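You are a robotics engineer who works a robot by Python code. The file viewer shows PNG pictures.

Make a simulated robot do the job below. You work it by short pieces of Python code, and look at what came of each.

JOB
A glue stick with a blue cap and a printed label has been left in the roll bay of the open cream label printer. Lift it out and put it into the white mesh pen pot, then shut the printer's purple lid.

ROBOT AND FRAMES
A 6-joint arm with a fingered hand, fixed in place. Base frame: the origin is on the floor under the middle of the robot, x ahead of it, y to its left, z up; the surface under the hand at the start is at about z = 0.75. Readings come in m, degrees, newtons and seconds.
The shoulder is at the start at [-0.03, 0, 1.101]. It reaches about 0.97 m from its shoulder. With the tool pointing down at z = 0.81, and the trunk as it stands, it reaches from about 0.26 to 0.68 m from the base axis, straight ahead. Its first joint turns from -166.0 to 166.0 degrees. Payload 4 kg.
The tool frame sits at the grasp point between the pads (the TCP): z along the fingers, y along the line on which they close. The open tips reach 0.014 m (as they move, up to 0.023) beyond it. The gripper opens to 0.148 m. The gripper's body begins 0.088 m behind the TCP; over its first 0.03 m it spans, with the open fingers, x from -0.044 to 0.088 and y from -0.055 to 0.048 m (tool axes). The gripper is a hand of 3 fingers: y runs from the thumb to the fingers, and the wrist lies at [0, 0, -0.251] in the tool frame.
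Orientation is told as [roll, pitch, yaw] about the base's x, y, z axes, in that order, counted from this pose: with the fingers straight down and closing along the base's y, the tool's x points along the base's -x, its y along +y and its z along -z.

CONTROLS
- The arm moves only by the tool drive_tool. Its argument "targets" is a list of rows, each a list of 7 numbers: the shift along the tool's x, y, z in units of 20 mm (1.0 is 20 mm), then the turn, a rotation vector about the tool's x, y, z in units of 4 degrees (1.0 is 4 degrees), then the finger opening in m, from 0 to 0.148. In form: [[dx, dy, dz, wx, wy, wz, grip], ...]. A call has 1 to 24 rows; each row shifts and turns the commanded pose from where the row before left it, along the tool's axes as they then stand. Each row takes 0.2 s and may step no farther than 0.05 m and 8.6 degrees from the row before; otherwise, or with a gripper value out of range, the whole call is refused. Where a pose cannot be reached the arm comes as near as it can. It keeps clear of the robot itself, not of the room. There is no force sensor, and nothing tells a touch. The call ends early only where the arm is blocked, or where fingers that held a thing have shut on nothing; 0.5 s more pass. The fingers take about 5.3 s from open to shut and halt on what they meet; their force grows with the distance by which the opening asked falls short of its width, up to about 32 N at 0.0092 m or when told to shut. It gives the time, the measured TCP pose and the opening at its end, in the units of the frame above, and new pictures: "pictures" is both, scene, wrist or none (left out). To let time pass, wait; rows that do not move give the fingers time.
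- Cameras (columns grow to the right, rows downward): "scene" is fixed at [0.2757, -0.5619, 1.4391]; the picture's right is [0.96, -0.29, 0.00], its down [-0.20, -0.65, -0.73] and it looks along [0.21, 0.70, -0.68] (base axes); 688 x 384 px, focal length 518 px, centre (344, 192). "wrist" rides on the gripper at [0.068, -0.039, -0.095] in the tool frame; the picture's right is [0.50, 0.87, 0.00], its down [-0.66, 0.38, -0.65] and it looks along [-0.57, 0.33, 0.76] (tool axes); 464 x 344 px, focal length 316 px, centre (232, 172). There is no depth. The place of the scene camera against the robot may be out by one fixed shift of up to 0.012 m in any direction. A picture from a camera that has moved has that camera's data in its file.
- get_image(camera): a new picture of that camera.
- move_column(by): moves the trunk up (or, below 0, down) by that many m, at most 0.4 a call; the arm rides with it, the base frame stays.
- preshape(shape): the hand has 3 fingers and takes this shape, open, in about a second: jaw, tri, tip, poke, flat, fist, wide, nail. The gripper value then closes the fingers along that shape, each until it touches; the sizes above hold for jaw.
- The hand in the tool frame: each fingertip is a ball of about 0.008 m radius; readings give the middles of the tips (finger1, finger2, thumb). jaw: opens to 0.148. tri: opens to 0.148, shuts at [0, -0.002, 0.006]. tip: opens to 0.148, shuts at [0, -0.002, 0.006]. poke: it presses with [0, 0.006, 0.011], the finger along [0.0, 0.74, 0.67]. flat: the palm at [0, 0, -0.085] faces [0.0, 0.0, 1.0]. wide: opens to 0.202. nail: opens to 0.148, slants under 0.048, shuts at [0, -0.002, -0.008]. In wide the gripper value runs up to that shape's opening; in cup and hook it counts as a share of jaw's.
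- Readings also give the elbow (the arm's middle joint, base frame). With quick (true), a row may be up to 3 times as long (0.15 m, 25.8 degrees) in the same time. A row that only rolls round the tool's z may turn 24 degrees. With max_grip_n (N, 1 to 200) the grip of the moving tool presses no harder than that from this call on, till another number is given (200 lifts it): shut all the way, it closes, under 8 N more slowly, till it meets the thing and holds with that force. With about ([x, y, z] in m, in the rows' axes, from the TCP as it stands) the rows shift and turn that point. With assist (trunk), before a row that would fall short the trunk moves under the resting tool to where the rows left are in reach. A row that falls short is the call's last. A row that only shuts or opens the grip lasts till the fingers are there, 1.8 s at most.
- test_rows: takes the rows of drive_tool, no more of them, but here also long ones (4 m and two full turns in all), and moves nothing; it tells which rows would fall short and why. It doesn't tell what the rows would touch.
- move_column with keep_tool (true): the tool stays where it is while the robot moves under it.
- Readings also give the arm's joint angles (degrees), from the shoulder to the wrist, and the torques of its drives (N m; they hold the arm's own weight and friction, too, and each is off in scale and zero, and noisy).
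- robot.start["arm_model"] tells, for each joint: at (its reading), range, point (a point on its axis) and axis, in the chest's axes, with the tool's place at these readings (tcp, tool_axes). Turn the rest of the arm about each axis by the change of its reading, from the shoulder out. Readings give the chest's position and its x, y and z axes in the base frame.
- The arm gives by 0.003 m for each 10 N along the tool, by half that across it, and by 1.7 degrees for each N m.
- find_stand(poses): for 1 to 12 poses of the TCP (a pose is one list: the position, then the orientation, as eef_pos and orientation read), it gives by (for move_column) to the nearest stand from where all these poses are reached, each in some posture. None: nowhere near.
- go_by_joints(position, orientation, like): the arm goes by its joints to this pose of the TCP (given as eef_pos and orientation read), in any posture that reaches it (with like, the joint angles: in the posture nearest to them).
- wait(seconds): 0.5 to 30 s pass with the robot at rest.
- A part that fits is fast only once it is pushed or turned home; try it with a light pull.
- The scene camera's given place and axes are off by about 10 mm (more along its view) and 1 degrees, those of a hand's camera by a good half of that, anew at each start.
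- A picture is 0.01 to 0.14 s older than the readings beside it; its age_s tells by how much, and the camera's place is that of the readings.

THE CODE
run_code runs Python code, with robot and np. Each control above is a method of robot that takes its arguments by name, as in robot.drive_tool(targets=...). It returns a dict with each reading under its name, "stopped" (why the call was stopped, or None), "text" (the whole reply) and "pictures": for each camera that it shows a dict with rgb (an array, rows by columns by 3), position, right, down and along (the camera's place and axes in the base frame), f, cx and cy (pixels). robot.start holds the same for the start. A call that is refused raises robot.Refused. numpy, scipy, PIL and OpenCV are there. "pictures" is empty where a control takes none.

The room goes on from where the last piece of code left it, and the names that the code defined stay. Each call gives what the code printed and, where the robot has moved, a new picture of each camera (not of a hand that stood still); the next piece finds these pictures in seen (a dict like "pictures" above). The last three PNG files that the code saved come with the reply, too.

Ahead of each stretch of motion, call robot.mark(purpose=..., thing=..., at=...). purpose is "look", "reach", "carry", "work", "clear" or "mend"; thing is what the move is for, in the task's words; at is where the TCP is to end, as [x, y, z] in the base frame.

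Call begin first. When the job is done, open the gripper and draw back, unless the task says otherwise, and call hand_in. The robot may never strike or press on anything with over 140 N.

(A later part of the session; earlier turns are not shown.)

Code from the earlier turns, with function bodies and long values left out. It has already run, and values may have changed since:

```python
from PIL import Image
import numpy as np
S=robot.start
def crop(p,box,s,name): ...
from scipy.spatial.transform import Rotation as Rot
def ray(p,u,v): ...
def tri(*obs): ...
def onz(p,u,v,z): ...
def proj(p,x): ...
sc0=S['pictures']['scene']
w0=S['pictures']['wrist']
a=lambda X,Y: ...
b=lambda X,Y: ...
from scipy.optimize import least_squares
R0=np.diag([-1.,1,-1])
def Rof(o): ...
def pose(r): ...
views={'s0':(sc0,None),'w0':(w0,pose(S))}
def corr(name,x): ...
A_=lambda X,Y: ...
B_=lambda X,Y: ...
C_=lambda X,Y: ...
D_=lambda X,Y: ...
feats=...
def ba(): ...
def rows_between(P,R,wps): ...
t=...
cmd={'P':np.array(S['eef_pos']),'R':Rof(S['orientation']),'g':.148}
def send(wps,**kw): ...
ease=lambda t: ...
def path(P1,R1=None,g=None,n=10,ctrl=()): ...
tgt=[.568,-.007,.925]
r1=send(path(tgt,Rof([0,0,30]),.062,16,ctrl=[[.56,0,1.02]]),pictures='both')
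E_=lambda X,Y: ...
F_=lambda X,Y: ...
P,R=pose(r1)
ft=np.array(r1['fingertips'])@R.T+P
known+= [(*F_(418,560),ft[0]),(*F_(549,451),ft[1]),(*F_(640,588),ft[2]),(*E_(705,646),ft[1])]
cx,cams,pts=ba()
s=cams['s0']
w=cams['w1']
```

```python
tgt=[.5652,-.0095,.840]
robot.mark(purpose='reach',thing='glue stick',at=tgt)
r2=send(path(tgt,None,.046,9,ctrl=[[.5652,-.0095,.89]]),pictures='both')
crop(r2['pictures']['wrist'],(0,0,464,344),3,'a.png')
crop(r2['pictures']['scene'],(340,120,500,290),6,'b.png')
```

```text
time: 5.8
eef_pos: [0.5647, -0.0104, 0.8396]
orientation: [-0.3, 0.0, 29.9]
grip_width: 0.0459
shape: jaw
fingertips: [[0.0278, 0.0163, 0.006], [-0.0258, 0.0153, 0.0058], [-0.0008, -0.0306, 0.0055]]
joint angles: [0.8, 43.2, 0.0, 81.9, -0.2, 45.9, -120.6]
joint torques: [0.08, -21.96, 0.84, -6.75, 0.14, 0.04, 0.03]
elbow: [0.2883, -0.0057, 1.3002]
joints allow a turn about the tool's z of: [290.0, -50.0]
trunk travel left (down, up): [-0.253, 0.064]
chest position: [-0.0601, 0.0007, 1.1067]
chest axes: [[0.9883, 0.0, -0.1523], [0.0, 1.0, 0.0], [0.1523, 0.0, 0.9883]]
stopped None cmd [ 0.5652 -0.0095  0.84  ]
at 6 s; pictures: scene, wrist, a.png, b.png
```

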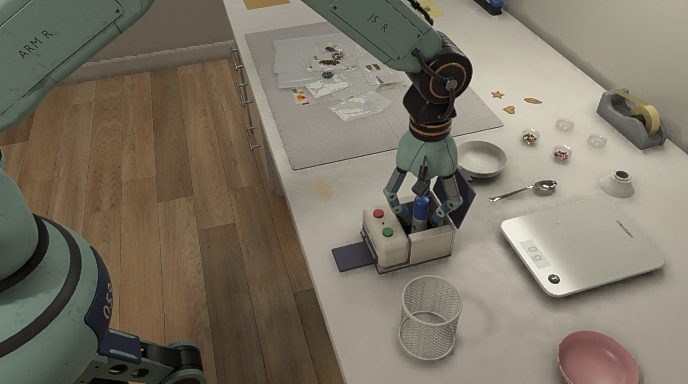

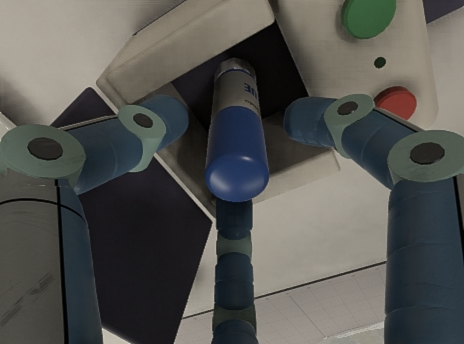

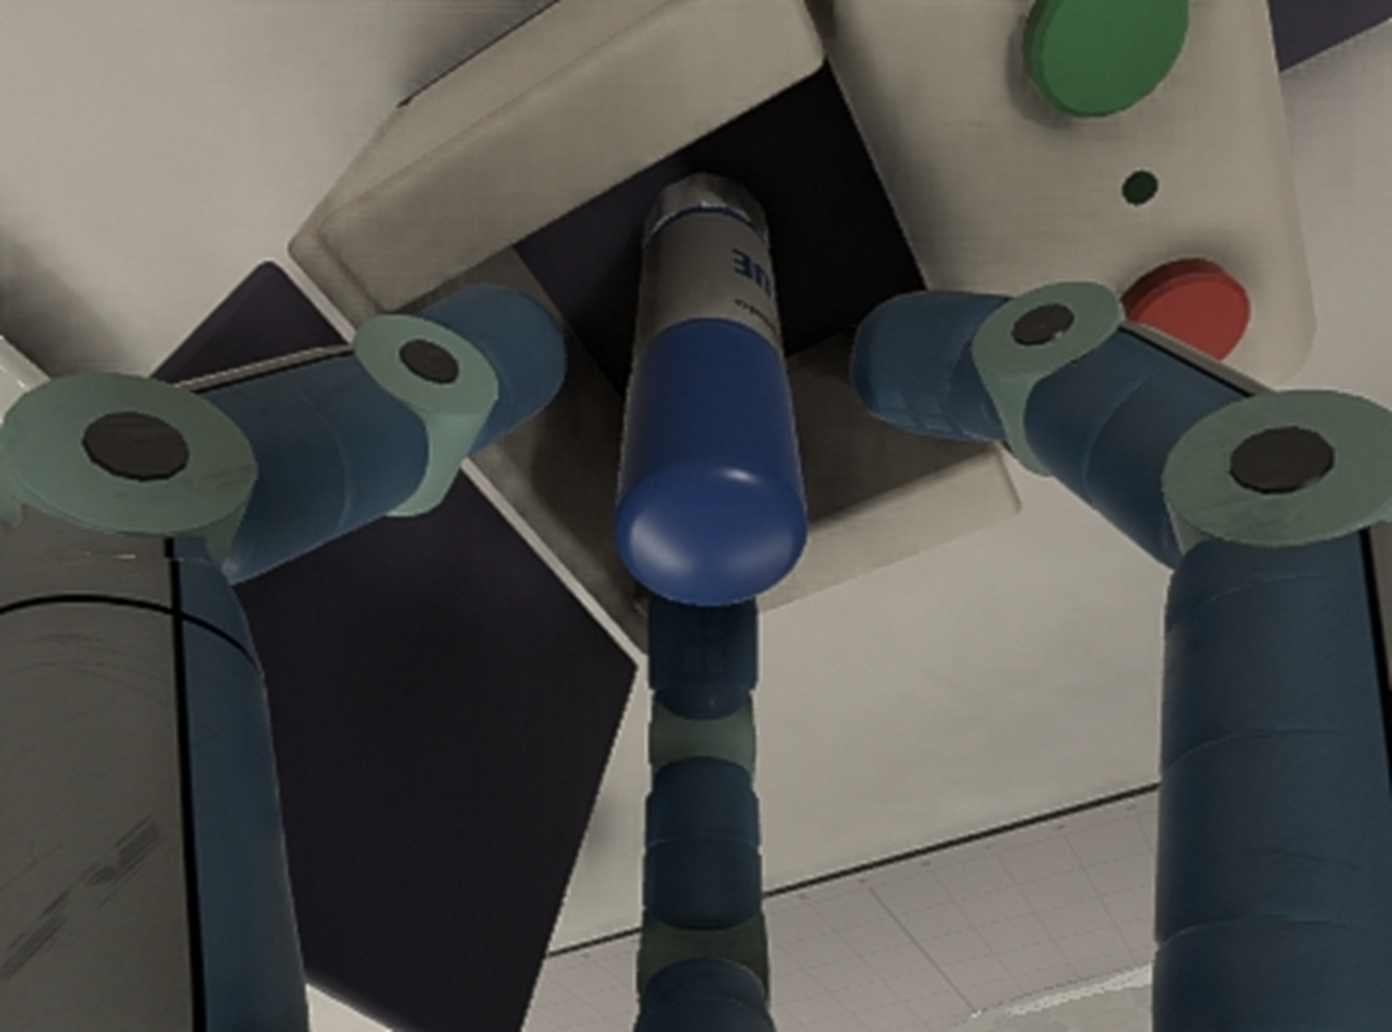

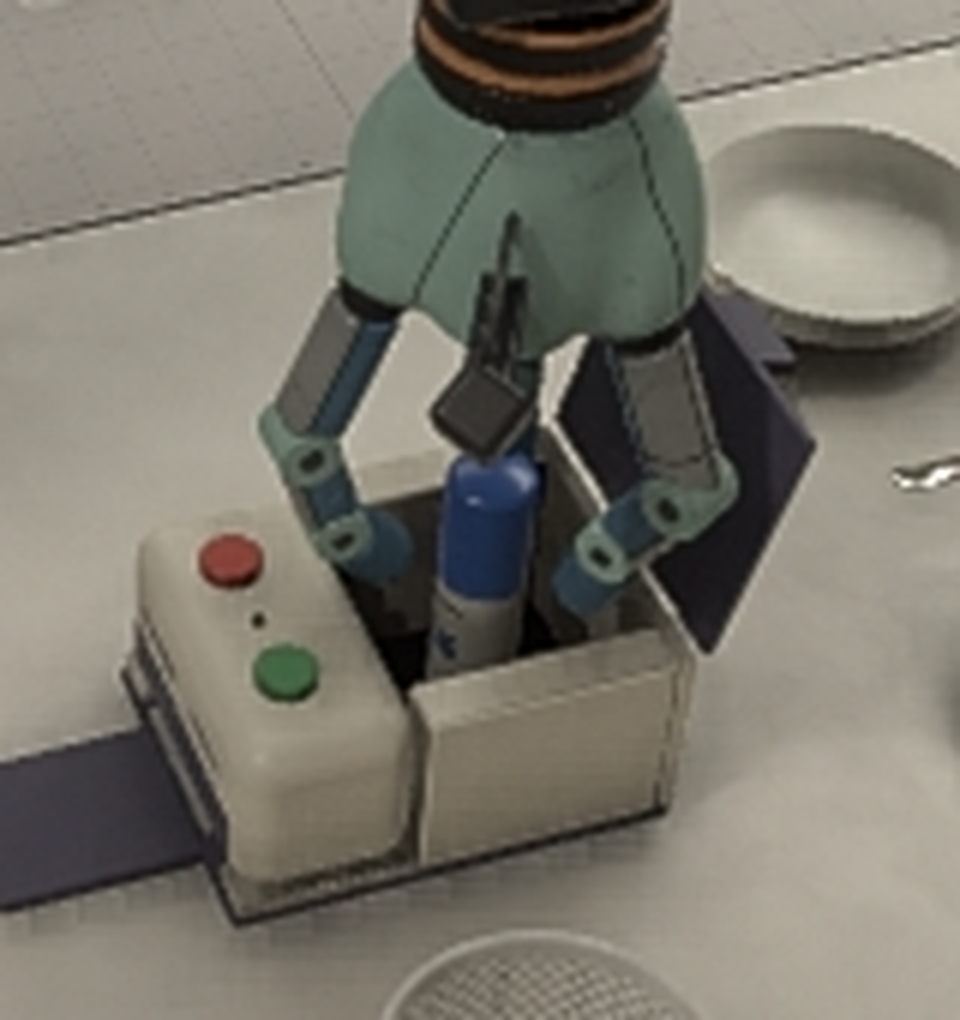

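```python
r3=send([(cmd['P'],cmd['R'],0.0)],max_grip_n=12,pictures='both')
crop(r3['pictures']['wrist'],(0,0,464,344),3,'a.png')
crop(r3['pictures']['scene'],(340,120,500,290),6,'b.png')
views['w2']=(r2['pictures']['wrist'],pose(r2))
G_=lambda X,Y:('w2',X/3,Y/3)
feats['cap'].append(G_(712,540));feats['lidh+y'].append(G_(638,664));feats['lidh-y'].append(G_(270,259));feats['wall+y'].append(G_(1023,511));feats['red'].append(G_(1187,320))
feats['led']=[A_(315,416),E_(1002,5),G_(1140,187)];feats['green']=[A_(338,458),G_(1111,40)]
cx,cams,pts=ba()
s=cams['s0']
for z in (.83,.84,.85): print(onz(s,*A_(560,800)[1:],z))
print(onz(s,*A_(535,978)[1:],.754))
```

```text
time: 7.7
eef_pos: [0.5648, -0.0104, 0.8398]
orientation: [-0.5, -0.1, 29.9]
grip_width: 0.0204
shape: jaw
fingertips: [[0.0173, 0.0099, 0.0047], [-0.014, 0.0084, 0.0051], [0.0001, -0.0167, 0.0063]]
joint angles: [0.8, 43.2, 0.0, 82.0, -0.2, 45.9, -120.6]
joint torques: [0.75, -21.78, 0.76, -7.1, 0.08, 0.14, 0.05]
elbow: [0.2883, -0.0057, 1.3002]
joints allow a turn about the tool's z of: [290.0, -50.0]
trunk travel left (down, up): [-0.253, 0.064]
chest position: [-0.0601, 0.0007, 1.1067]
chest axes: [[0.9883, 0.0, -0.1523], [0.0, 1.0, 0.0], [0.1523, 0.0, 0.9883]]
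stopped None cmd [ 0.5652 -0.0095  0.84  ]
cost 16.800425147040947 params [ 5.300e-03  1.200e-02 -2.900e-03 -1.000e-04  2.180e-02 -2.800e-03
 -1.000e-03 -4.800e-03 -6.600e-03 -4.000e-04  1.260e-02 -1.250e-02
  7.513e-01]
red [0.4992 0.0123 0.8201] [[-0.1, 0.0], [0.2, 0.3], [0.8, -1.3], [-0.6, 0.7]]
cap [ 0.5656 -0.0089  0.8512] [[0.2, 0.1], [-0.2, 0.5], [0.2, 0.1], [0.2, -0.1]]
lidtop+y [0.6275 0.039  0.8895] [[-0.2, -0.0], [0.3, -0.8], [-0.6, 0.3]]
lidh+y [0.6083 0.0392 0.8174] [[-0.2, -0.2], [0.3, -0.3], [-0.2, -0.2], [-0.2, 0.1]]
wall+y [0.5302 0.0399 0.8153] [[-0.3, -0.8], [0.3, 0.8], [0.1, -1.4], [-0.3, -0.1]]
T_mat1 [0.8785 0.2442 0.7512] [[0.1, 0.2], [-0.0, -0.5], [0.2, 0.7]]
T_mat2 [0.4003 0.2435 0.7514] [[-0.0, 0.2], [0.1, 0.2]]
T_star [0.9261 0.3588 0.7512] [[-0.1, -0.0], [0.0, -0.4], [-0.2, 0.3]]
T_heart [0.9216 0.294  0.7512] [[-0.1, 0.0], [-0.0, 0.0], [-0.2, 0.1]]
T_leaf [0.9903 0.309  0.7513] [[0.0, -0.0], [0.1, -0.2], [-0.0, -0.0]]
spoon [0.7355 0.0416 0.7531] [[0.0, -0.0], [0.0, -0.1]]
lidtop-y [ 0.6282 -0.0585  0.8904] [[-0.0, 0.0], [-0.0, 0.0]]
lidh-y [ 0.6086 -0.0585  0.8169] [[-0.5, 0.4], [-0.8, -0.5], [0.2, 0.7]]
led [ 0.4997 -0.009   0.817 ] [[0.2, 0.2], [0.5, -0.1], [-0.1, 0.2]]
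green [ 0.4992 -0.0303  0.8195] [[-0.0, -0.0], [-0.0, -0.0]]
s0 [0.3 0.1] [-1.1 -0.4]
s0 [-0.1  0. ] [-2.6  1.7]
s0 [-0.2  0. ] [-3.1  0. ]
w0 [3.4 0.5] [0.2 5.2]
s0 [ 0.8 -0.6] [-5.1 -0.5]
s0 [0.5 0.7] [-5.5  1.8]
s0 [ 0.1 -0.5] [-6.6  0.3]
w1 [-0.8 -0.5] [-5.9  4.1]
[ 0.5092 -0.1786  0.83  ]
[ 0.5054 -0.1848  0.84  ]
[ 0.5016 -0.1909  0.85  ]
[ 0.505  -0.1876  0.754 ]
at 8 s; pictures: scene, wrist, a.png, b.png
```

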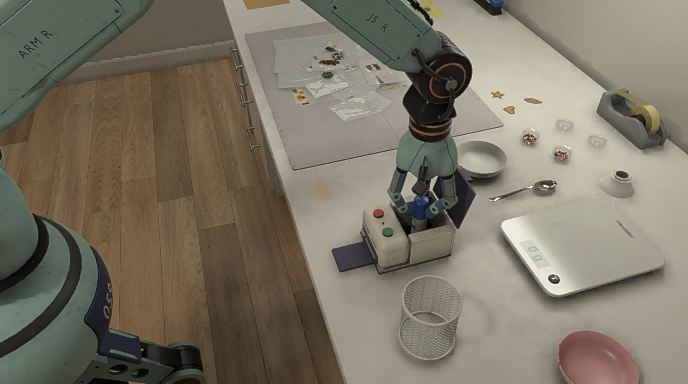

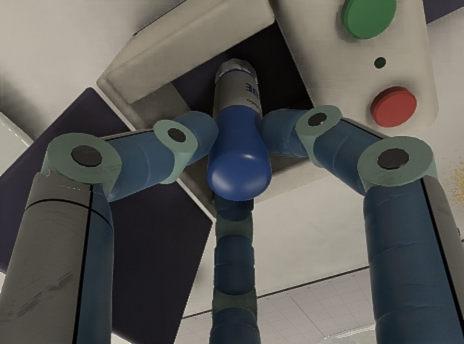

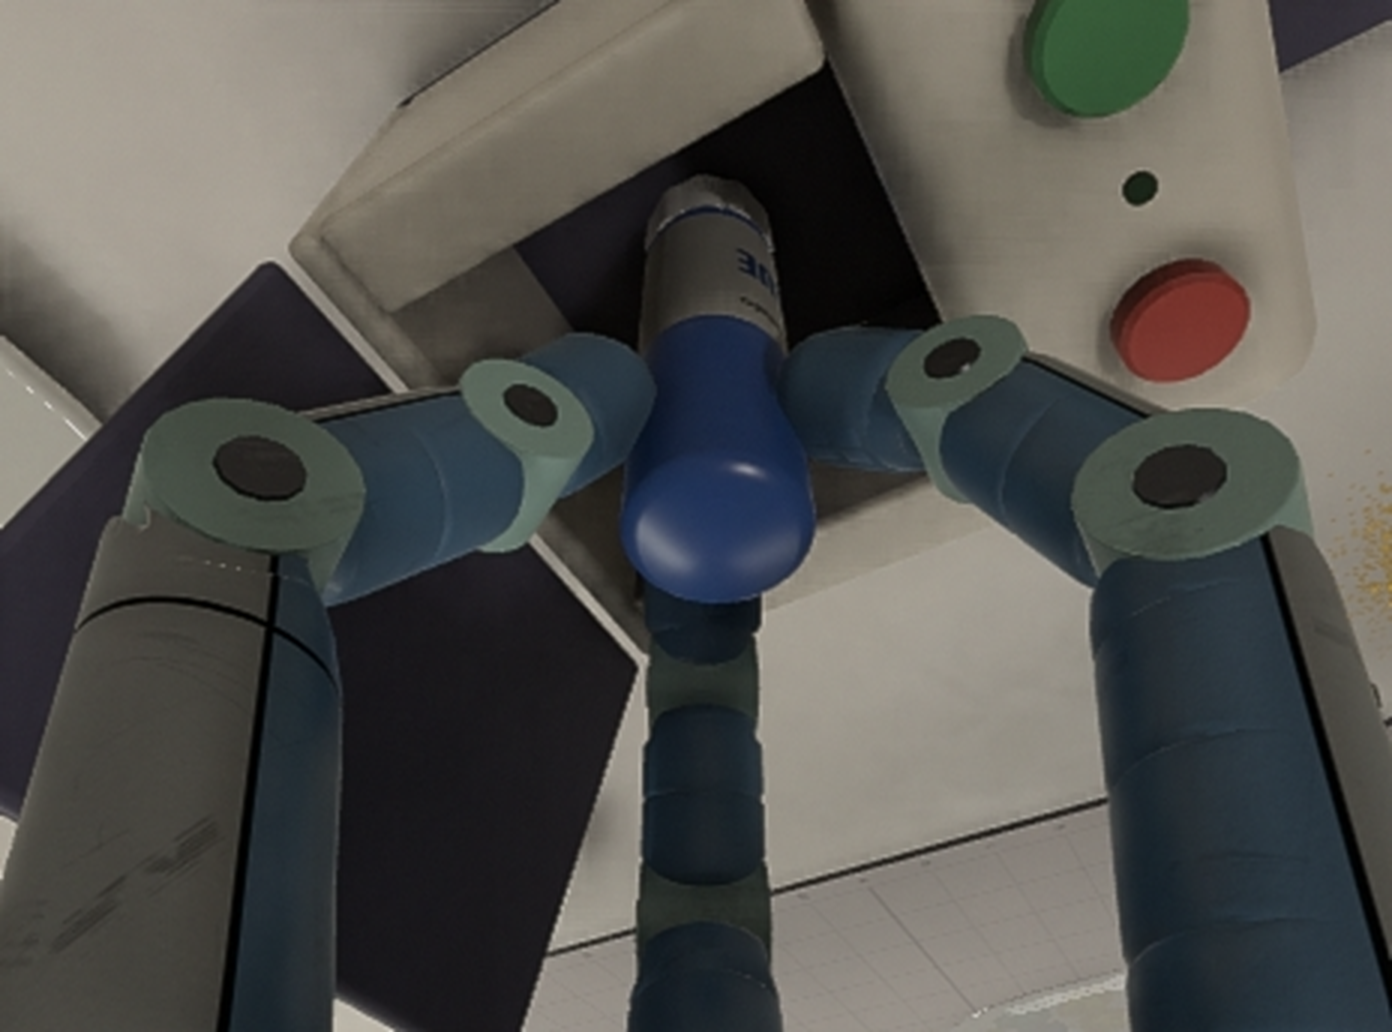

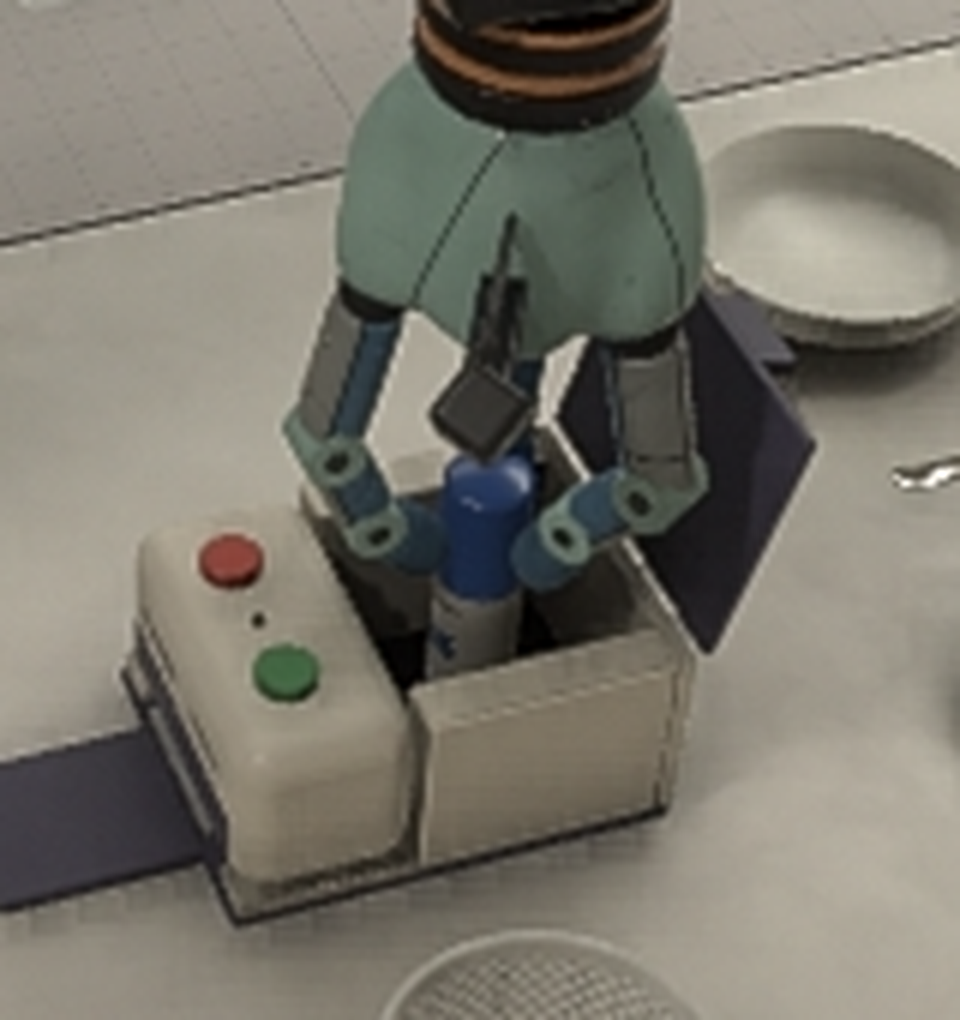

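```python
x0,y0=cmd['P'][:2];pot=np.array([.505,-.186])
tgt=[*map(float,pot),.952]
wp=path(tgt,None,0.0,20,ctrl=[[x0,y0,.90],[x0,y0,.95],[x0,y0,.98],[*pot,.99]])
assert all(np.hypot(p[0]-x0,p[1]-y0)<.008 for p,_,_ in wp if p[2]<.915)
robot.mark(purpose='carry',thing='glue stick',at=tgt)
r4=send(wp,pictures='both')
crop(r4['pictures']['wrist'],(0,0,464,344),3,'a.png')
crop(r4['pictures']['scene'],(360,170,520,370),6,'b.png')
```

```text
time: 12.2
eef_pos: [0.5051, -0.1856, 0.9525]
orientation: [-0.1, 0.1, 29.9]
grip_width: 0.021
shape: jaw
fingertips: [[0.0175, 0.0094, 0.0054], [-0.014, 0.0084, 0.0051], [0.0004, -0.0178, 0.0055]]
joint angles: [19.8, 30.1, 0.0, 86.9, 3.4, 54.8, -141.4]
joint torques: [1.96, -18.92, 0.45, -7.08, 0.14, 0.1, 0.04]
elbow: [0.2218, -0.0739, 1.366]
joints allow a turn about the tool's z of: [310.0, -30.0]
trunk travel left (down, up): [-0.253, 0.064]
chest position: [-0.0602, 0.0007, 1.1067]
chest axes: [[0.9883, 0.0, -0.1523], [0.0, 1.0, 0.0], [0.1523, 0.0, 0.9883]]
stopped None cmd [ 0.505 -0.186  0.952]
at 12 s; pictures: scene, wrist, a.png, b.png
```

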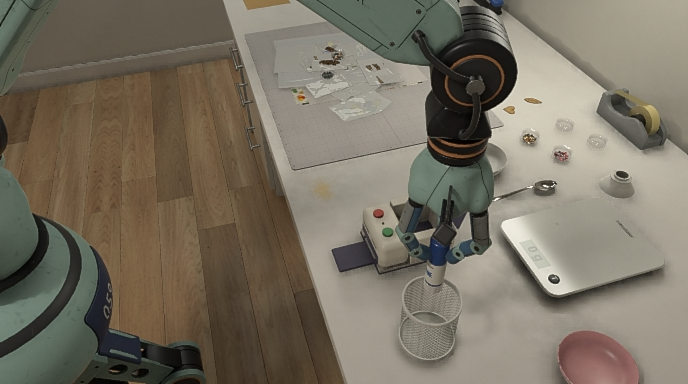

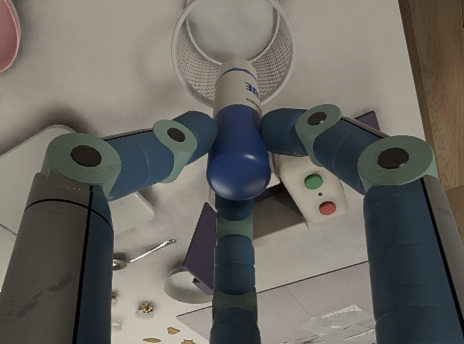

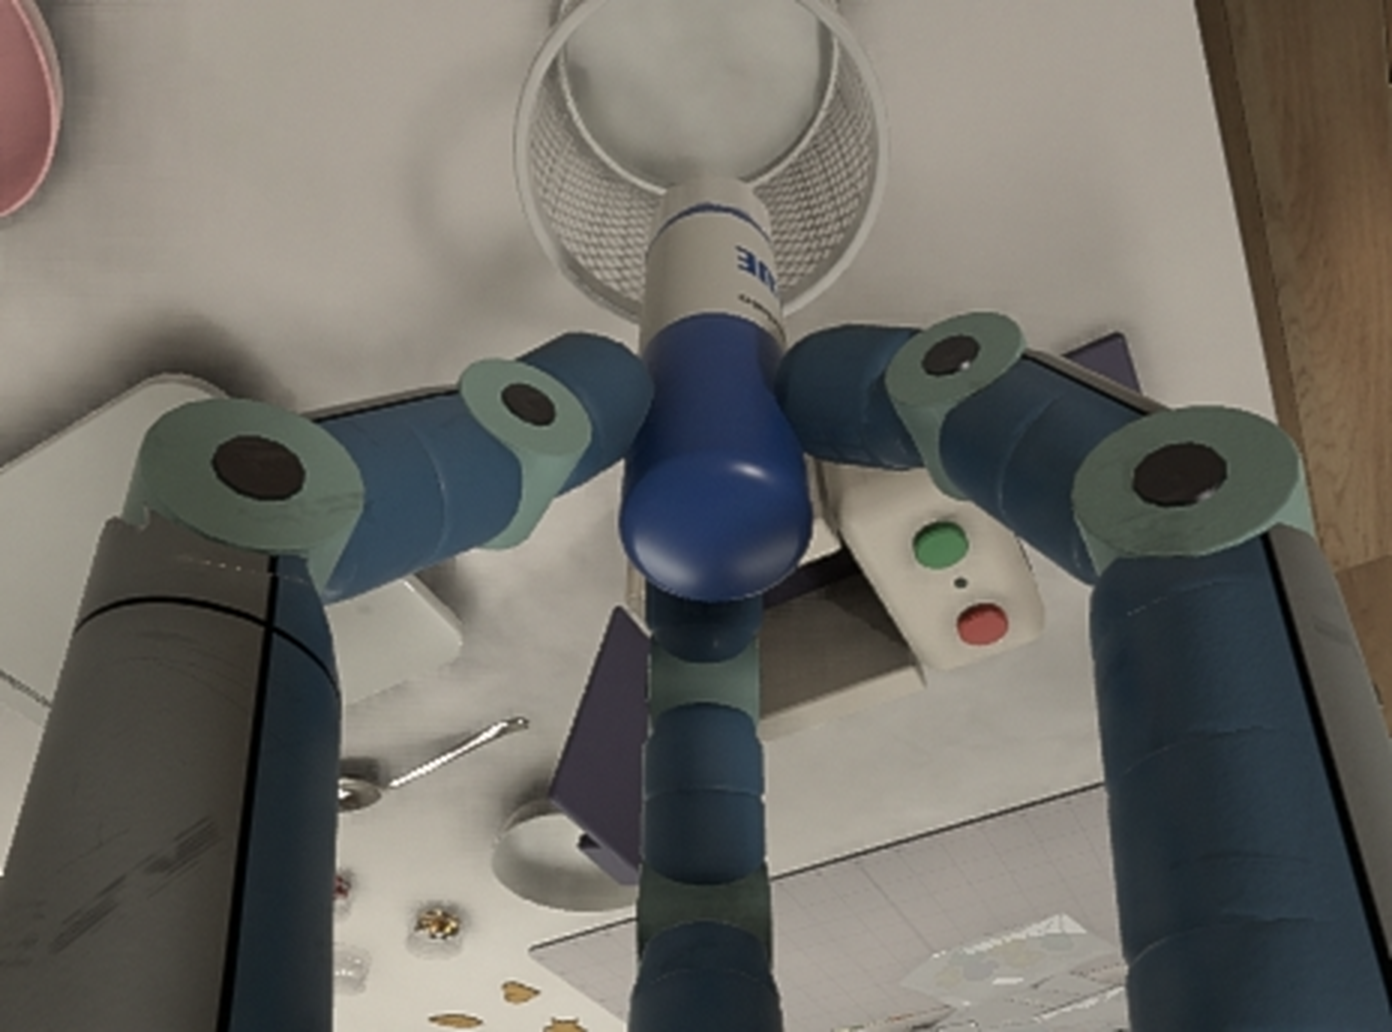

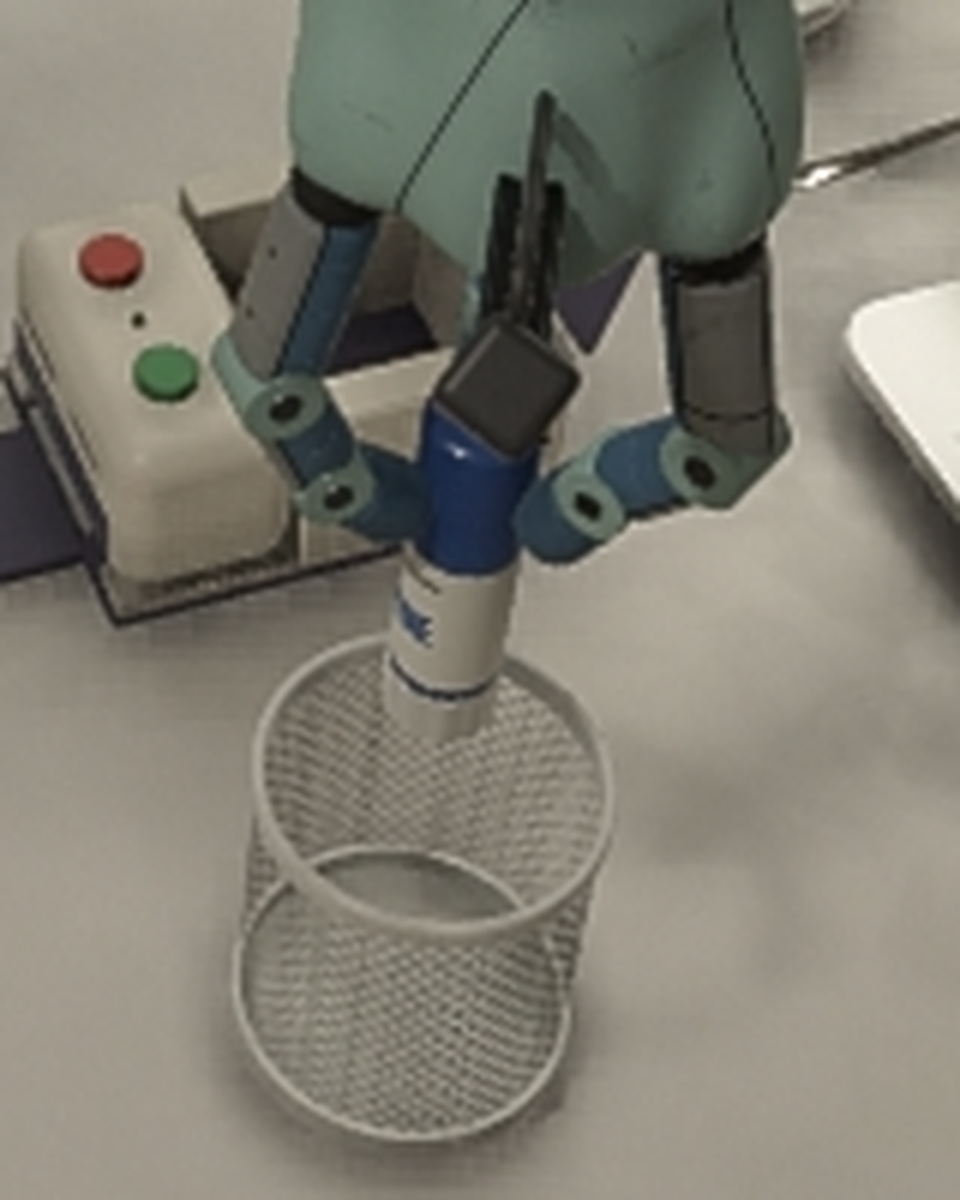

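```python
views['w4']=(r4['pictures']['wrist'],pose(r4))
H_=lambda X,Y:('w4',X/3,Y/3)
I_=lambda X,Y:('s0',360+X/6,170+Y/6)
feats['red'].append(H_(982,626));feats['green'].append(H_(941,547));feats['led'].append(H_(960,582));feats['wall+y'].append(H_(927,686));feats['lidh-y'].append(H_(619,606));feats['lidtop-y'].append(H_(552,797))
feats['T_mat1'].append(H_(526,948));feats['T_heart'].append(H_(519,992));feats['spoon'].append(H_(522,722))
cx,cams,pts=ba()
s=cams['s0'];w=cams['w4']
def fitcirc(obs,x0):
    def res(x):
        o=[]
        for v,u,vv in obs:
            oo,d=ray(cams[v],u,vv);p=oo+d*(x[2]-oo[2])/d[2];o.append(np.hypot(*(p[:2]-x[:2]))-x[3])
        return np.array(o)*1000
    f=least_squares(res,x0);return f.x.round(4),f.fun.round(1)
print('rim',fitcirc([H_(521,150),H_(882,145),H_(548,245),H_(610,305),H_(845,255),H_(795,303),H_(560,28),H_(845,30),A_(415,785),A_(708,815),A_(548,681),A_(575,925),A_(460,887),A_(675,885),A_(660,720),A_(455,710)],[.5,-.19,.845,.04]))
print('bottom',fitcirc([H_(562,60),H_(834,60),H_(600,152),H_(655,189),H_(795,157),A_(398,965),A_(672,990),A_(545,1098),A_(522,857),A_(440,1060),A_(640,1062)],[.5,-.19,.755,.04]))
P,R=pose(r4)
for n,A,B in [('th dip',(589,503),(528,403)),('f1 dip',(339,496),(951,355)),('th kn',(697,470),(258,468)),('f1 kn',(285,406),(1180,473))]:
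    x,e=tri((s,*I_(*A)[1:]),(w,*H_(*B)[1:]));print(n,(R.T@(x-P)).round(4),e)
from PIL import ImageDraw
im=Image.fromarray(r4['pictures']['scene']['rgb']).crop((390,220,500,310));im=im.resize((1320,1080),Image.LANCZOS);d=ImageDraw.Draw(im)
th=np.linspace(0,2*np.pi,30)
for L,col in[(.08,'red'),(.09,'lime')]:
    q=proj(s,P+np.c_[.0012+.0115*np.cos(th),.0115*np.sin(th),np.full(30,L)]@R.T)
    for u,v in (q-[390,220])*12:d.ellipse([u-2,v-2,u+2,v+2],fill=col)
im.save('a.png')
crop(r4['pictures']['wrist'],(160,190,240,310),9,'b.png')
```

```text
cost 24.06208772949506 params [ 0.0049  0.0077 -0.0041  0.004   0.0211 -0.0017 -0.0008 -0.0064 -0.0068
 -0.0065  0.0115 -0.0148  0.7505]
red [0.4992 0.0127 0.8194] [[-0.2, -0.0], [-0.1, -0.5], [0.4, -1.0], [-1.0, 0.8], [1.2, 0.1]]
cap [ 0.5664 -0.0085  0.8501] [[0.3, 0.1], [-0.5, 0.2], [-0.2, 0.6], [0.5, -0.3]]
lidtop+y [0.6285 0.0396 0.8888] [[-0.2, -0.1], [0.3, -0.8], [-0.5, 0.3]]
lidh+y [0.6092 0.0401 0.8165] [[-0.1, -0.3], [0.2, -0.4], [-0.6, 0.0], [0.1, -0.1]]
wall+y [0.5304 0.0407 0.8145] [[-0.5, -0.9], [0.4, 0.3], [-0.2, -1.2], [-0.5, -0.2], [0.3, 0.5]]
T_mat1 [0.8807 0.2472 0.7503] [[0.1, 0.2], [0.0, -0.8], [-0.1, 0.6], [0.2, 0.6]]
T_mat2 [0.4003 0.2454 0.7506] [[0.1, 0.2], [0.2, 0.1]]
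T_star [0.929  0.3633 0.7505] [[-0.1, -0.1], [0.2, -0.6], [-0.5, 0.2]]
T_heart [0.9242 0.2977 0.7504] [[-0.1, -0.0], [0.2, -0.2], [-0.3, 0.0], [-0.1, 0.1]]
T_leaf [0.9935 0.3129 0.7505] [[0.0, -0.1], [0.3, -0.4], [-0.3, -0.1]]
spoon [0.7372 0.0433 0.751 ] [[-0.0, 0.1], [0.2, -0.5], [-0.4, 0.5]]
lidtop-y [ 0.6298 -0.0586  0.8883] [[0.3, 0.5], [0.4, -0.2], [-0.2, 1.4]]
lidh-y [ 0.6094 -0.0588  0.8162] [[-0.3, 0.4], [-1.5, -0.7], [0.6, 0.7], [0.3, 0.1]]
led [ 0.4997 -0.009   0.8161] [[0.1, 0.3], [0.2, -0.3], [-0.3, 0.2], [0.8, 0.4]]
green [ 0.4993 -0.0307  0.8189] [[-0.0, 0.1], [-0.3, -0.1], [1.0, 0.4]]
s0 [0.7 0.2] [-1.1 -0.4]
s0 [-0.1  0.3] [-2.6  1.7]
s0 [-0.3 -0.2] [-3.1  0. ]
w0 [ 4.1 -0.3] [0.2 5.2]
s0 [ 0.6 -0.9] [-5.1 -0.5]
s0 [0.2 0.5] [-5.5  1.8]
s0 [-0.2 -0.8] [-6.6  0.3]
w1 [ 0.2 -0.8] [-5.9  4.1]
rim (array([ 0.5033, -0.1903,  0.8469,  0.0393]), array([ 0. , -0.9,  0.2,  0. , -1. , -0.3,  0.7, -0.2,  0.3, -0.4,  0.5,
       -0.1,  1.4, -1.3,  0.6,  0.5]))
bottom (array([ 0.5046, -0.1877,  0.755 ,  0.0401]), array([-0.2, -0.6, -0.3, -0.3,  0.5, -0.5,  0.5, -0.1,  0.4,  0.7, -0.2]))
th dip [ 0.016  -0.0328 -0.0243] [0.0001, 0.0001]
f1 dip [ 0.0335  0.0107 -0.0056] [0.0012, 0.0012]
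th kn [ 0.0125 -0.0508 -0.0435] [0.0009, 0.0009]
f1 kn [ 0.0444  0.0187 -0.0351] [0.0013, 0.0013]
at 12 s; pictures: a.png, b.png
```

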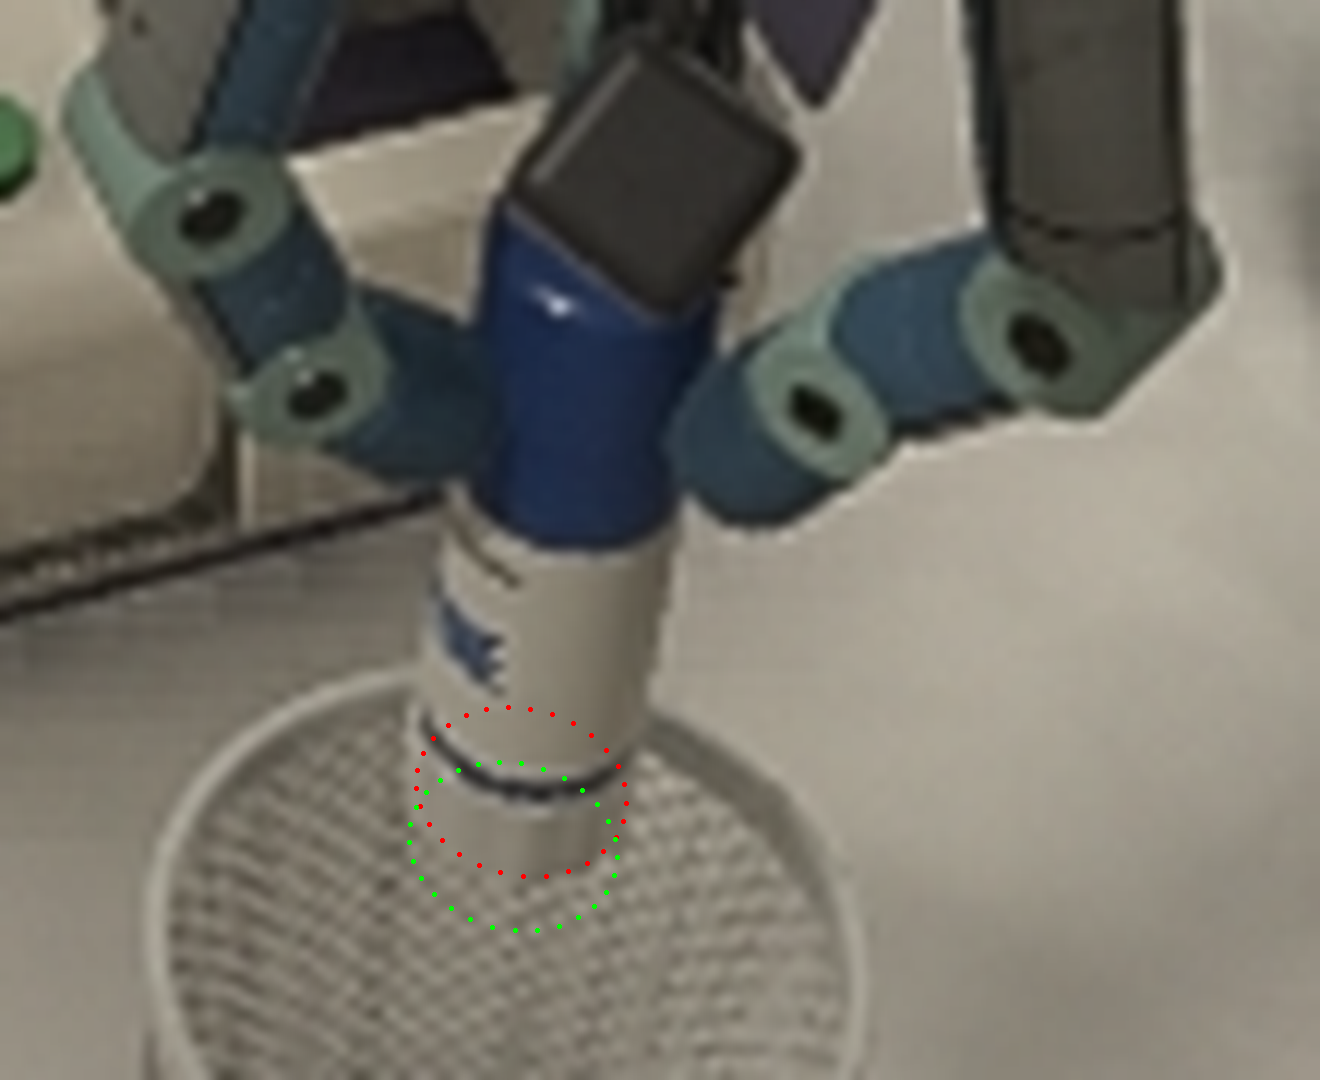

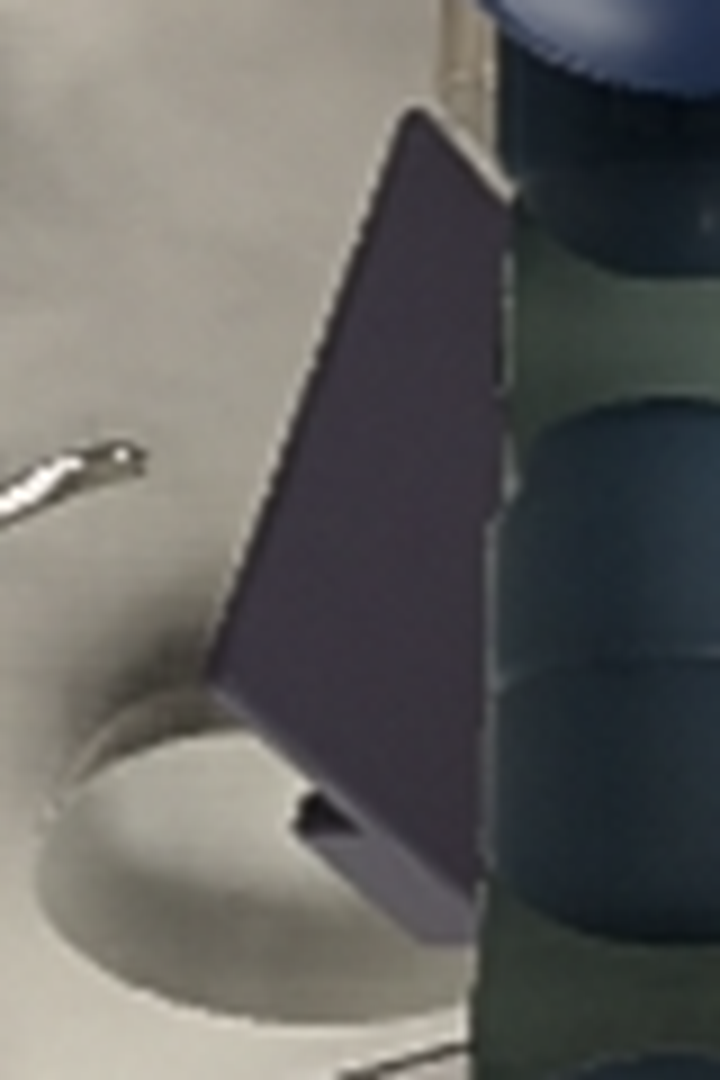

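```python
tgt=[.5058,-.1888,.850]
robot.mark(purpose='carry',thing='glue stick',at=tgt)
r5=send(path(tgt,None,0.0,12,ctrl=[[.5058,-.1888,.88]]),pictures='both')
crop(r5['pictures']['wrist'],(0,0,464,344),3,'a.png')
crop(r5['pictures']['scene'],(380,240,490,370),9,'b.png')
```

```text
time: 14.9
eef_pos: [0.5065, -0.1883, 0.8492]
orientation: [-0.1, 0.1, 29.9]
grip_width: 0.0209
shape: jaw
fingertips: [[0.0175, 0.0094, 0.0054], [-0.014, 0.0084, 0.0051], [0.0004, -0.0178, 0.0055]]
joint angles: [19.6, 39.6, 0.0, 88.5, 4.0, 43.7, -142.2]
joint torques: [1.91, -20.11, 0.51, -6.27, 0.25, -0.04, -0.03]
elbow: [0.26, -0.0901, 1.3241]
joints allow a turn about the tool's z of: [310.0, -30.0]
trunk travel left (down, up): [-0.253, 0.064]
chest position: [-0.0602, 0.0007, 1.1067]
chest axes: [[0.9883, 0.0, -0.1522], [0.0, 1.0, 0.0], [0.1522, 0.0, 0.9883]]
stopped None cmd [ 0.5058 -0.1888  0.85  ]
at 15 s; pictures: scene, wrist, a.png, b.png
```

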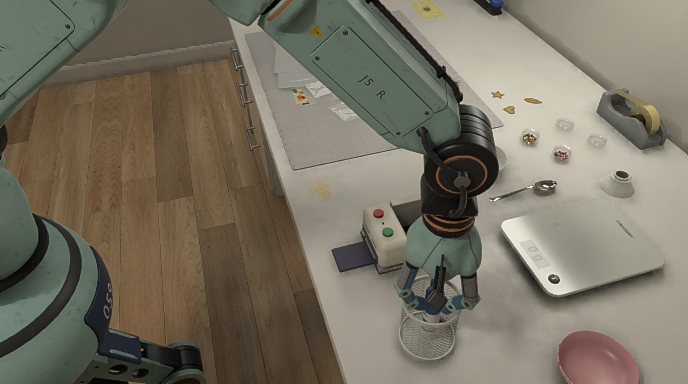

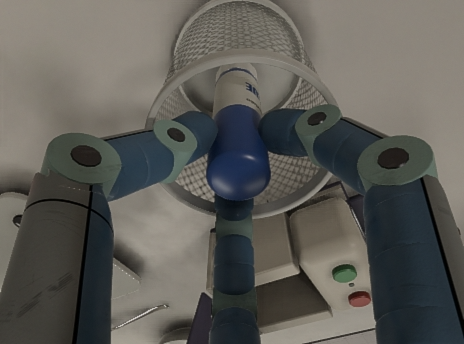

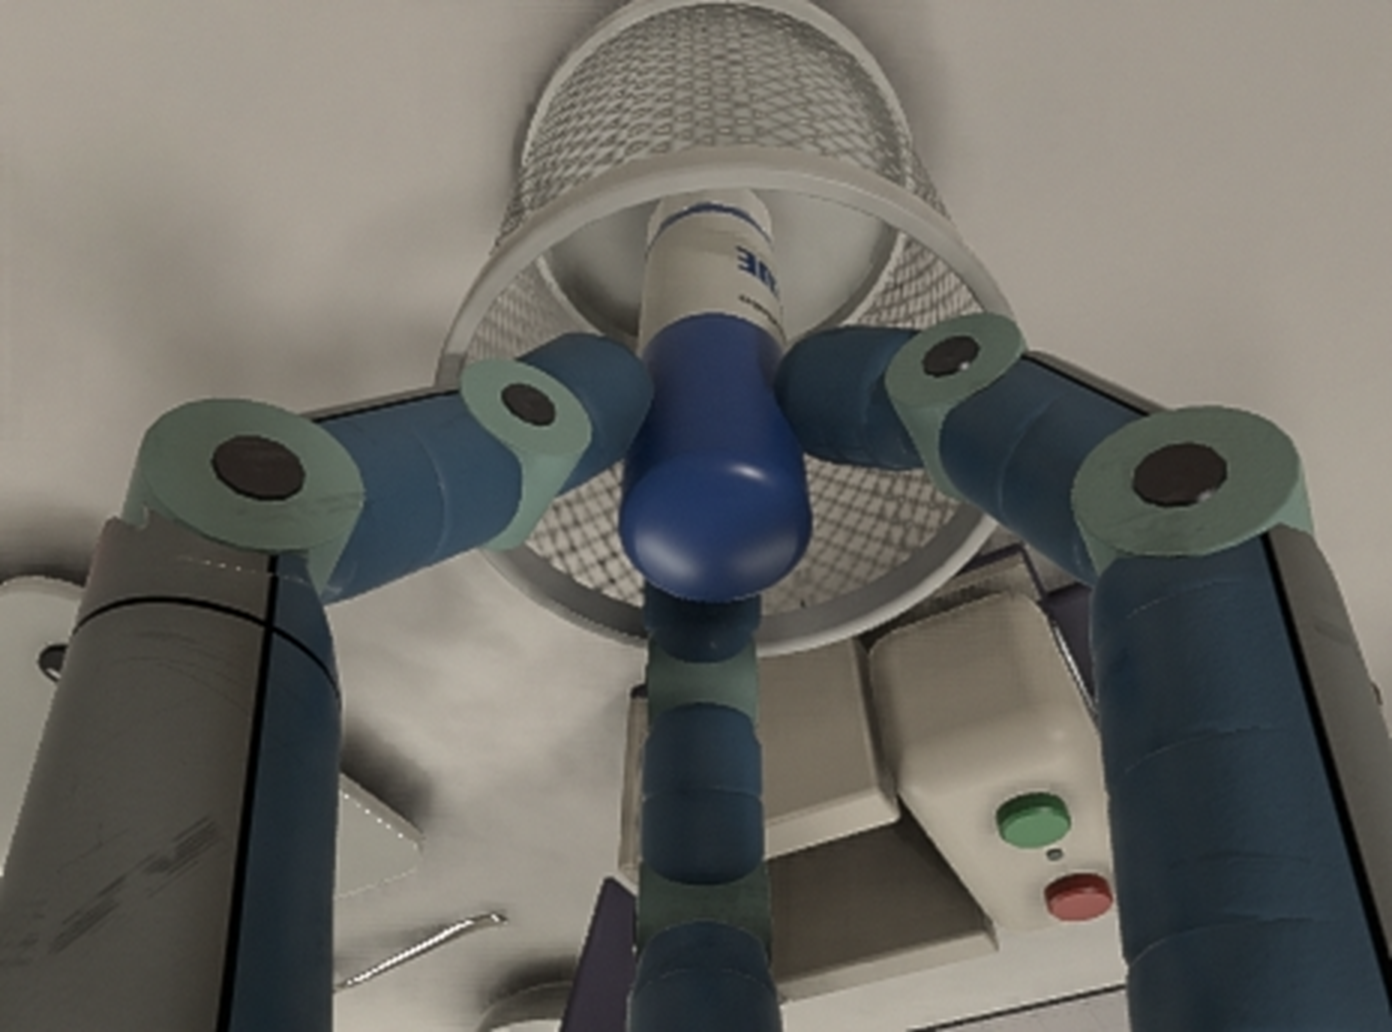

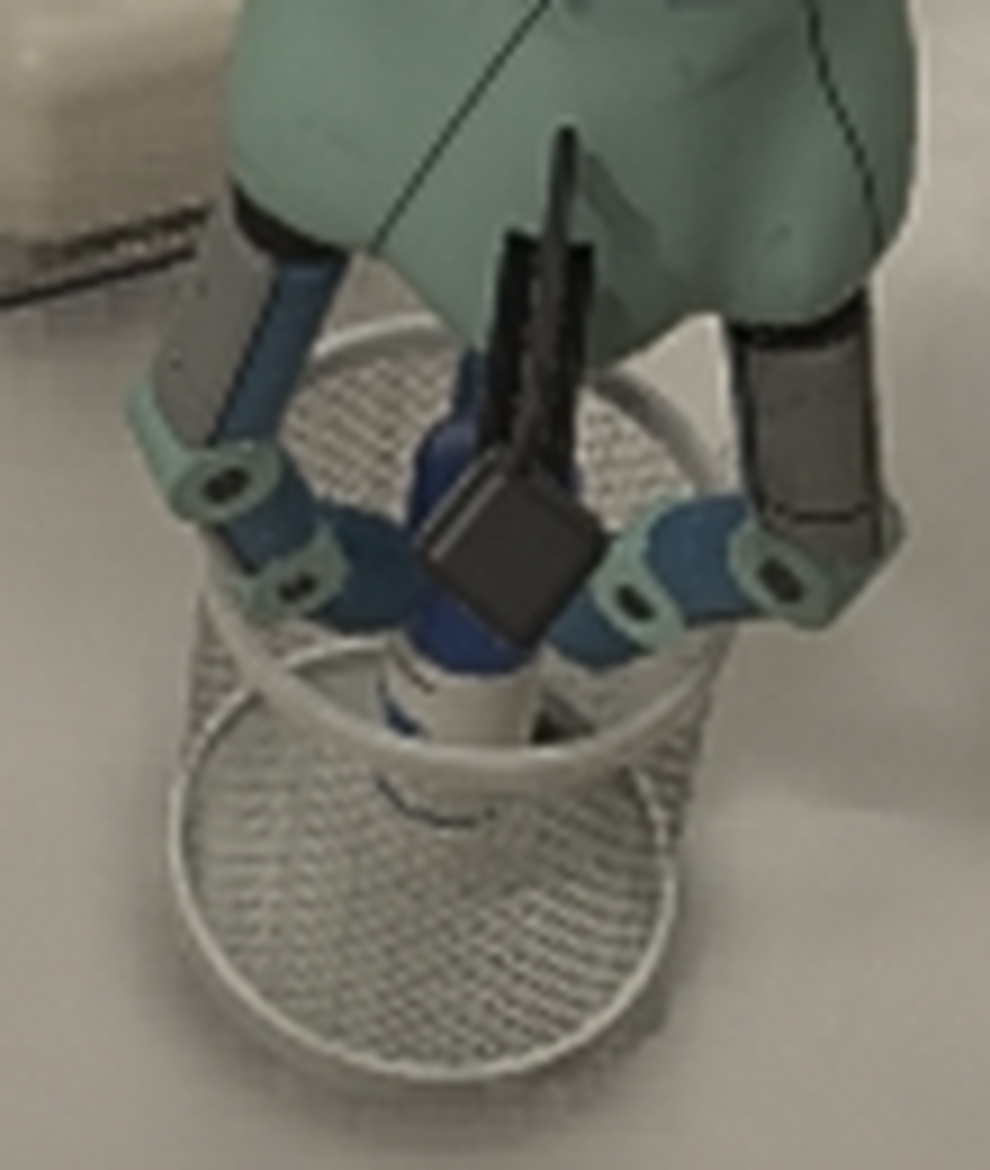

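```python
views['w5']=(r5['pictures']['wrist'],pose(r5))
J_=lambda X,Y:('w5',X/3,Y/3)
K_=lambda X,Y:('s0',380+X/9,240+Y/9)
feats['red'].append(J_(1080,900));feats['green'].append(J_(1035,824));feats['led'].append(J_(1054,855));feats['wall+y'].append(J_(1000,952));feats['lidh-y'].append(J_(606,877));feats['spoon'].append(J_(501,917))
cx,cams,pts=ba()
s=cams['s0'];w=cams['w5']
print('rim',fitcirc([H_(521,150),H_(882,145),H_(548,245),H_(610,305),H_(845,255),H_(795,303),H_(560,28),H_(845,30),A_(415,785),A_(708,815),A_(548,681),A_(575,922),A_(460,885),A_(675,885),A_(660,720),A_(455,710),J_(730,178),J_(570,222),J_(900,220),J_(470,322),J_(990,305),J_(560,607),J_(640,640),J_(780,646),J_(900,609),J_(975,540)],[.5,-.19,.845,.04]))
P,R=pose(r5)
for n,A,B in [('th dip',(631,602),(528,403)),('f1 dip',(297,588),(951,355)),('th kn',(780,576),(258,468)),('f1 kn',(226,484),(1180,473))]:
    x,e=tri((s,*K_(*A)[1:]),(w,*J_(*B)[1:]));print(n,x,(R.T@(x-P)).round(4),e)
    t=R@(np.array([1,0,0]) if n[0]=='t' else np.array([.5,-.866,0]))
    for c,uv in((s,K_(*A)[1:]),(w,J_(*B)[1:])):
        o,d=ray(c,*uv);x=o+d*(.0095-(o-P)@t)/(d@t);print('   ',(R.T@(x-P)).round(4))
```

```text
cost 30.954276765114784 params [ 6.800e-03  6.300e-03 -3.400e-03  3.500e-03  2.080e-02  1.600e-03
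 -2.000e-04 -7.200e-03 -7.800e-03 -3.400e-03  1.070e-02 -1.900e-02
  7.513e-01]
red [0.4992 0.0111 0.8203] [[-0.1, 0.1], [-0.2, -0.7], [0.5, -0.9], [-1.5, 0.9], [0.6, 0.6], [1.0, -0.3]]
cap [ 0.5662 -0.0096  0.8511] [[0.3, 0.1], [-0.4, -0.2], [0.1, 0.7], [0.2, -0.3]]
lidtop+y [0.6283 0.039  0.8896] [[-0.2, -0.1], [0.3, -1.1], [-0.6, 0.3]]
lidh+y [0.609  0.0391 0.8175] [[-0.1, -0.3], [0.2, -0.7], [-0.4, 0.1], [-0.1, -0.1]]
wall+y [0.5302 0.0391 0.8158] [[-0.4, -0.9], [0.0, 0.1], [0.1, -1.1], [-0.6, 0.1], [-0.2, 1.0], [0.4, -0.8]]
T_mat1 [0.8797 0.2472 0.7512] [[0.1, 0.2], [0.0, -0.8], [0.0, 0.5], [-0.0, 0.7]]
T_mat2 [0.3994 0.2434 0.7515] [[0.0, 0.2], [0.2, 0.2]]
T_star [0.9275 0.3633 0.7513] [[-0.1, -0.1], [0.1, -0.5], [-0.4, 0.1]]
T_heart [0.9229 0.2978 0.7513] [[-0.2, -0.1], [0.1, -0.2], [-0.2, -0.1], [-0.4, 0.2]]
T_leaf [0.9923 0.3134 0.7514] [[0.0, -0.2], [0.2, -0.4], [-0.2, -0.2]]
spoon [0.7367 0.0431 0.7516] [[-0.2, 0.1], [0.6, -0.8], [-0.4, 0.5], [-0.6, 0.3]]
lidtop-y [ 0.6297 -0.0595  0.8896] [[0.3, 0.4], [0.7, -0.4], [-0.8, 1.8]]
lidh-y [ 0.6099 -0.0597  0.8169] [[-0.1, 0.5], [-1.4, -0.4], [0.2, 0.7], [-0.4, 0.3], [2.0, -0.2]]
led [ 0.4997 -0.0107  0.8175] [[0.2, 0.3], [0.3, -0.3], [-0.5, 0.2], [0.2, 0.9], [0.9, -0.3]]
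green [ 0.4994 -0.0322  0.8199] [[0.0, 0.1], [-0.6, -0.1], [0.4, 0.8], [1.1, -0.2]]
s0 [0.9 0. ] [-1.1 -0.4]
s0 [0.1 0.3] [-2.6  1.7]
s0 [-0.4 -0.3] [-3.1  0. ]
w0 [ 4.  -0.6] [0.2 5.2]
s0 [ 0.3 -1. ] [-5.1 -0.5]
s0 [0.1 0.6] [-5.5  1.8]
s0 [-0.5 -0.8] [-6.6  0.3]
w1 [ 0.5 -0.8] [-5.9  4.1]
rim (array([ 0.5039, -0.1916,  0.8486,  0.039 ]), array([-0.1, -0.2, -0.2, -0.5, -0.7, -0.4,  1. ,  0.7,  0.7, -0.2,  0.4,
       -0.3,  1.6, -0.8,  0.5,  0.6, -0.3,  0.2, -1. ,  0.4, -1.3,  0.2,
        0.1, -0.3,  0.5, -0.6]))
th dip [ 0.5099 -0.2261  0.8765] [ 0.0159 -0.0345 -0.0272] [0.0003, 0.0003]
    [ 0.0095 -0.0315 -0.0177]
    [ 0.0095 -0.0329 -0.0171]
f1 dip [ 0.473  -0.1968  0.8552] [ 0.0333  0.0093 -0.006 ] [0.0004, 0.0004]
    [ 0.0342  0.0088 -0.0082]
    [ 0.0338  0.0085 -0.0066]
th kn [ 0.5242 -0.2387  0.8929] [ 0.0099 -0.0526 -0.0436] [0.0008, 0.0008]
    [ 0.0095 -0.0523 -0.0444]
    [ 0.0095 -0.0531 -0.0421]
f1 kn [ 0.4593 -0.1976  0.8876] [ 0.0456  0.0154 -0.0383] [0.0004, 0.0004]
    [ 0.0456  0.0153 -0.0391]
    [ 0.0458  0.0155 -0.0379]
at 15 s; pictures: none, as the robot has not moved
```

```python
robot.mark(purpose='clear',thing='glue stick',at=[float(v) for v in cmd['P']])
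r6=send([(cmd['P'],cmd['R'],0.029)],pictures='both')
crop(r6['pictures']['wrist'],(0,0,464,344),3,'a.png')
crop(r6['pictures']['scene'],(380,240,490,370),9,'b.png')
s=cams['s0']
L_=lambda X,Y:(420+X/12,145+Y/12)
M_=lambda X,Y:(160+X/9,190+Y/9)
N_=lambda X,Y:(50+X/5,Y/5)
print('tab -y',tri((s,*L_(632,422)),(cams['w4'],*M_(296,835))))
print('tab +y',tri((s,*L_(522,280)),(cams['w4'],*M_(420,942)),(cams['w1'],*N_(432,895))))
```

```text
time: 16.1
eef_pos: [0.5065, -0.1884, 0.8494]
orientation: [-0.1, 0.1, 29.9]
grip_width: 0.028
shape: jaw
fingertips: [[0.0192, 0.01, 0.0051], [-0.017, 0.0096, 0.006], [0.0001, -0.0212, 0.0058]]
joint angles: [19.6, 39.6, 0.0, 88.5, 4.0, 43.7, -142.2]
joint torques: [1.3, -19.9, 0.3, -6.23, 0.14, 0.08, 0.02]
elbow: [0.2583, -0.089, 1.3231]
joints allow a turn about the tool's z of: [310.0, -30.0]
trunk travel left (down, up): [-0.253, 0.064]
chest position: [-0.0602, 0.0007, 1.1067]
chest axes: [[0.9883, 0.0, -0.1522], [0.0, 1.0, 0.0], [0.1522, 0.0, 0.9883]]
stopped None cmd [ 0.5058 -0.1888  0.85  ]
tab -y (array([ 0.6455, -0.0208,  0.8806]), [0.0002, 0.0002])
tab +y (array([0.6434, 0.0045, 0.8835]), [0.0024, 0.0018, 0.0008])
at 16 s; pictures: scene, wrist, a.png, b.png
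```

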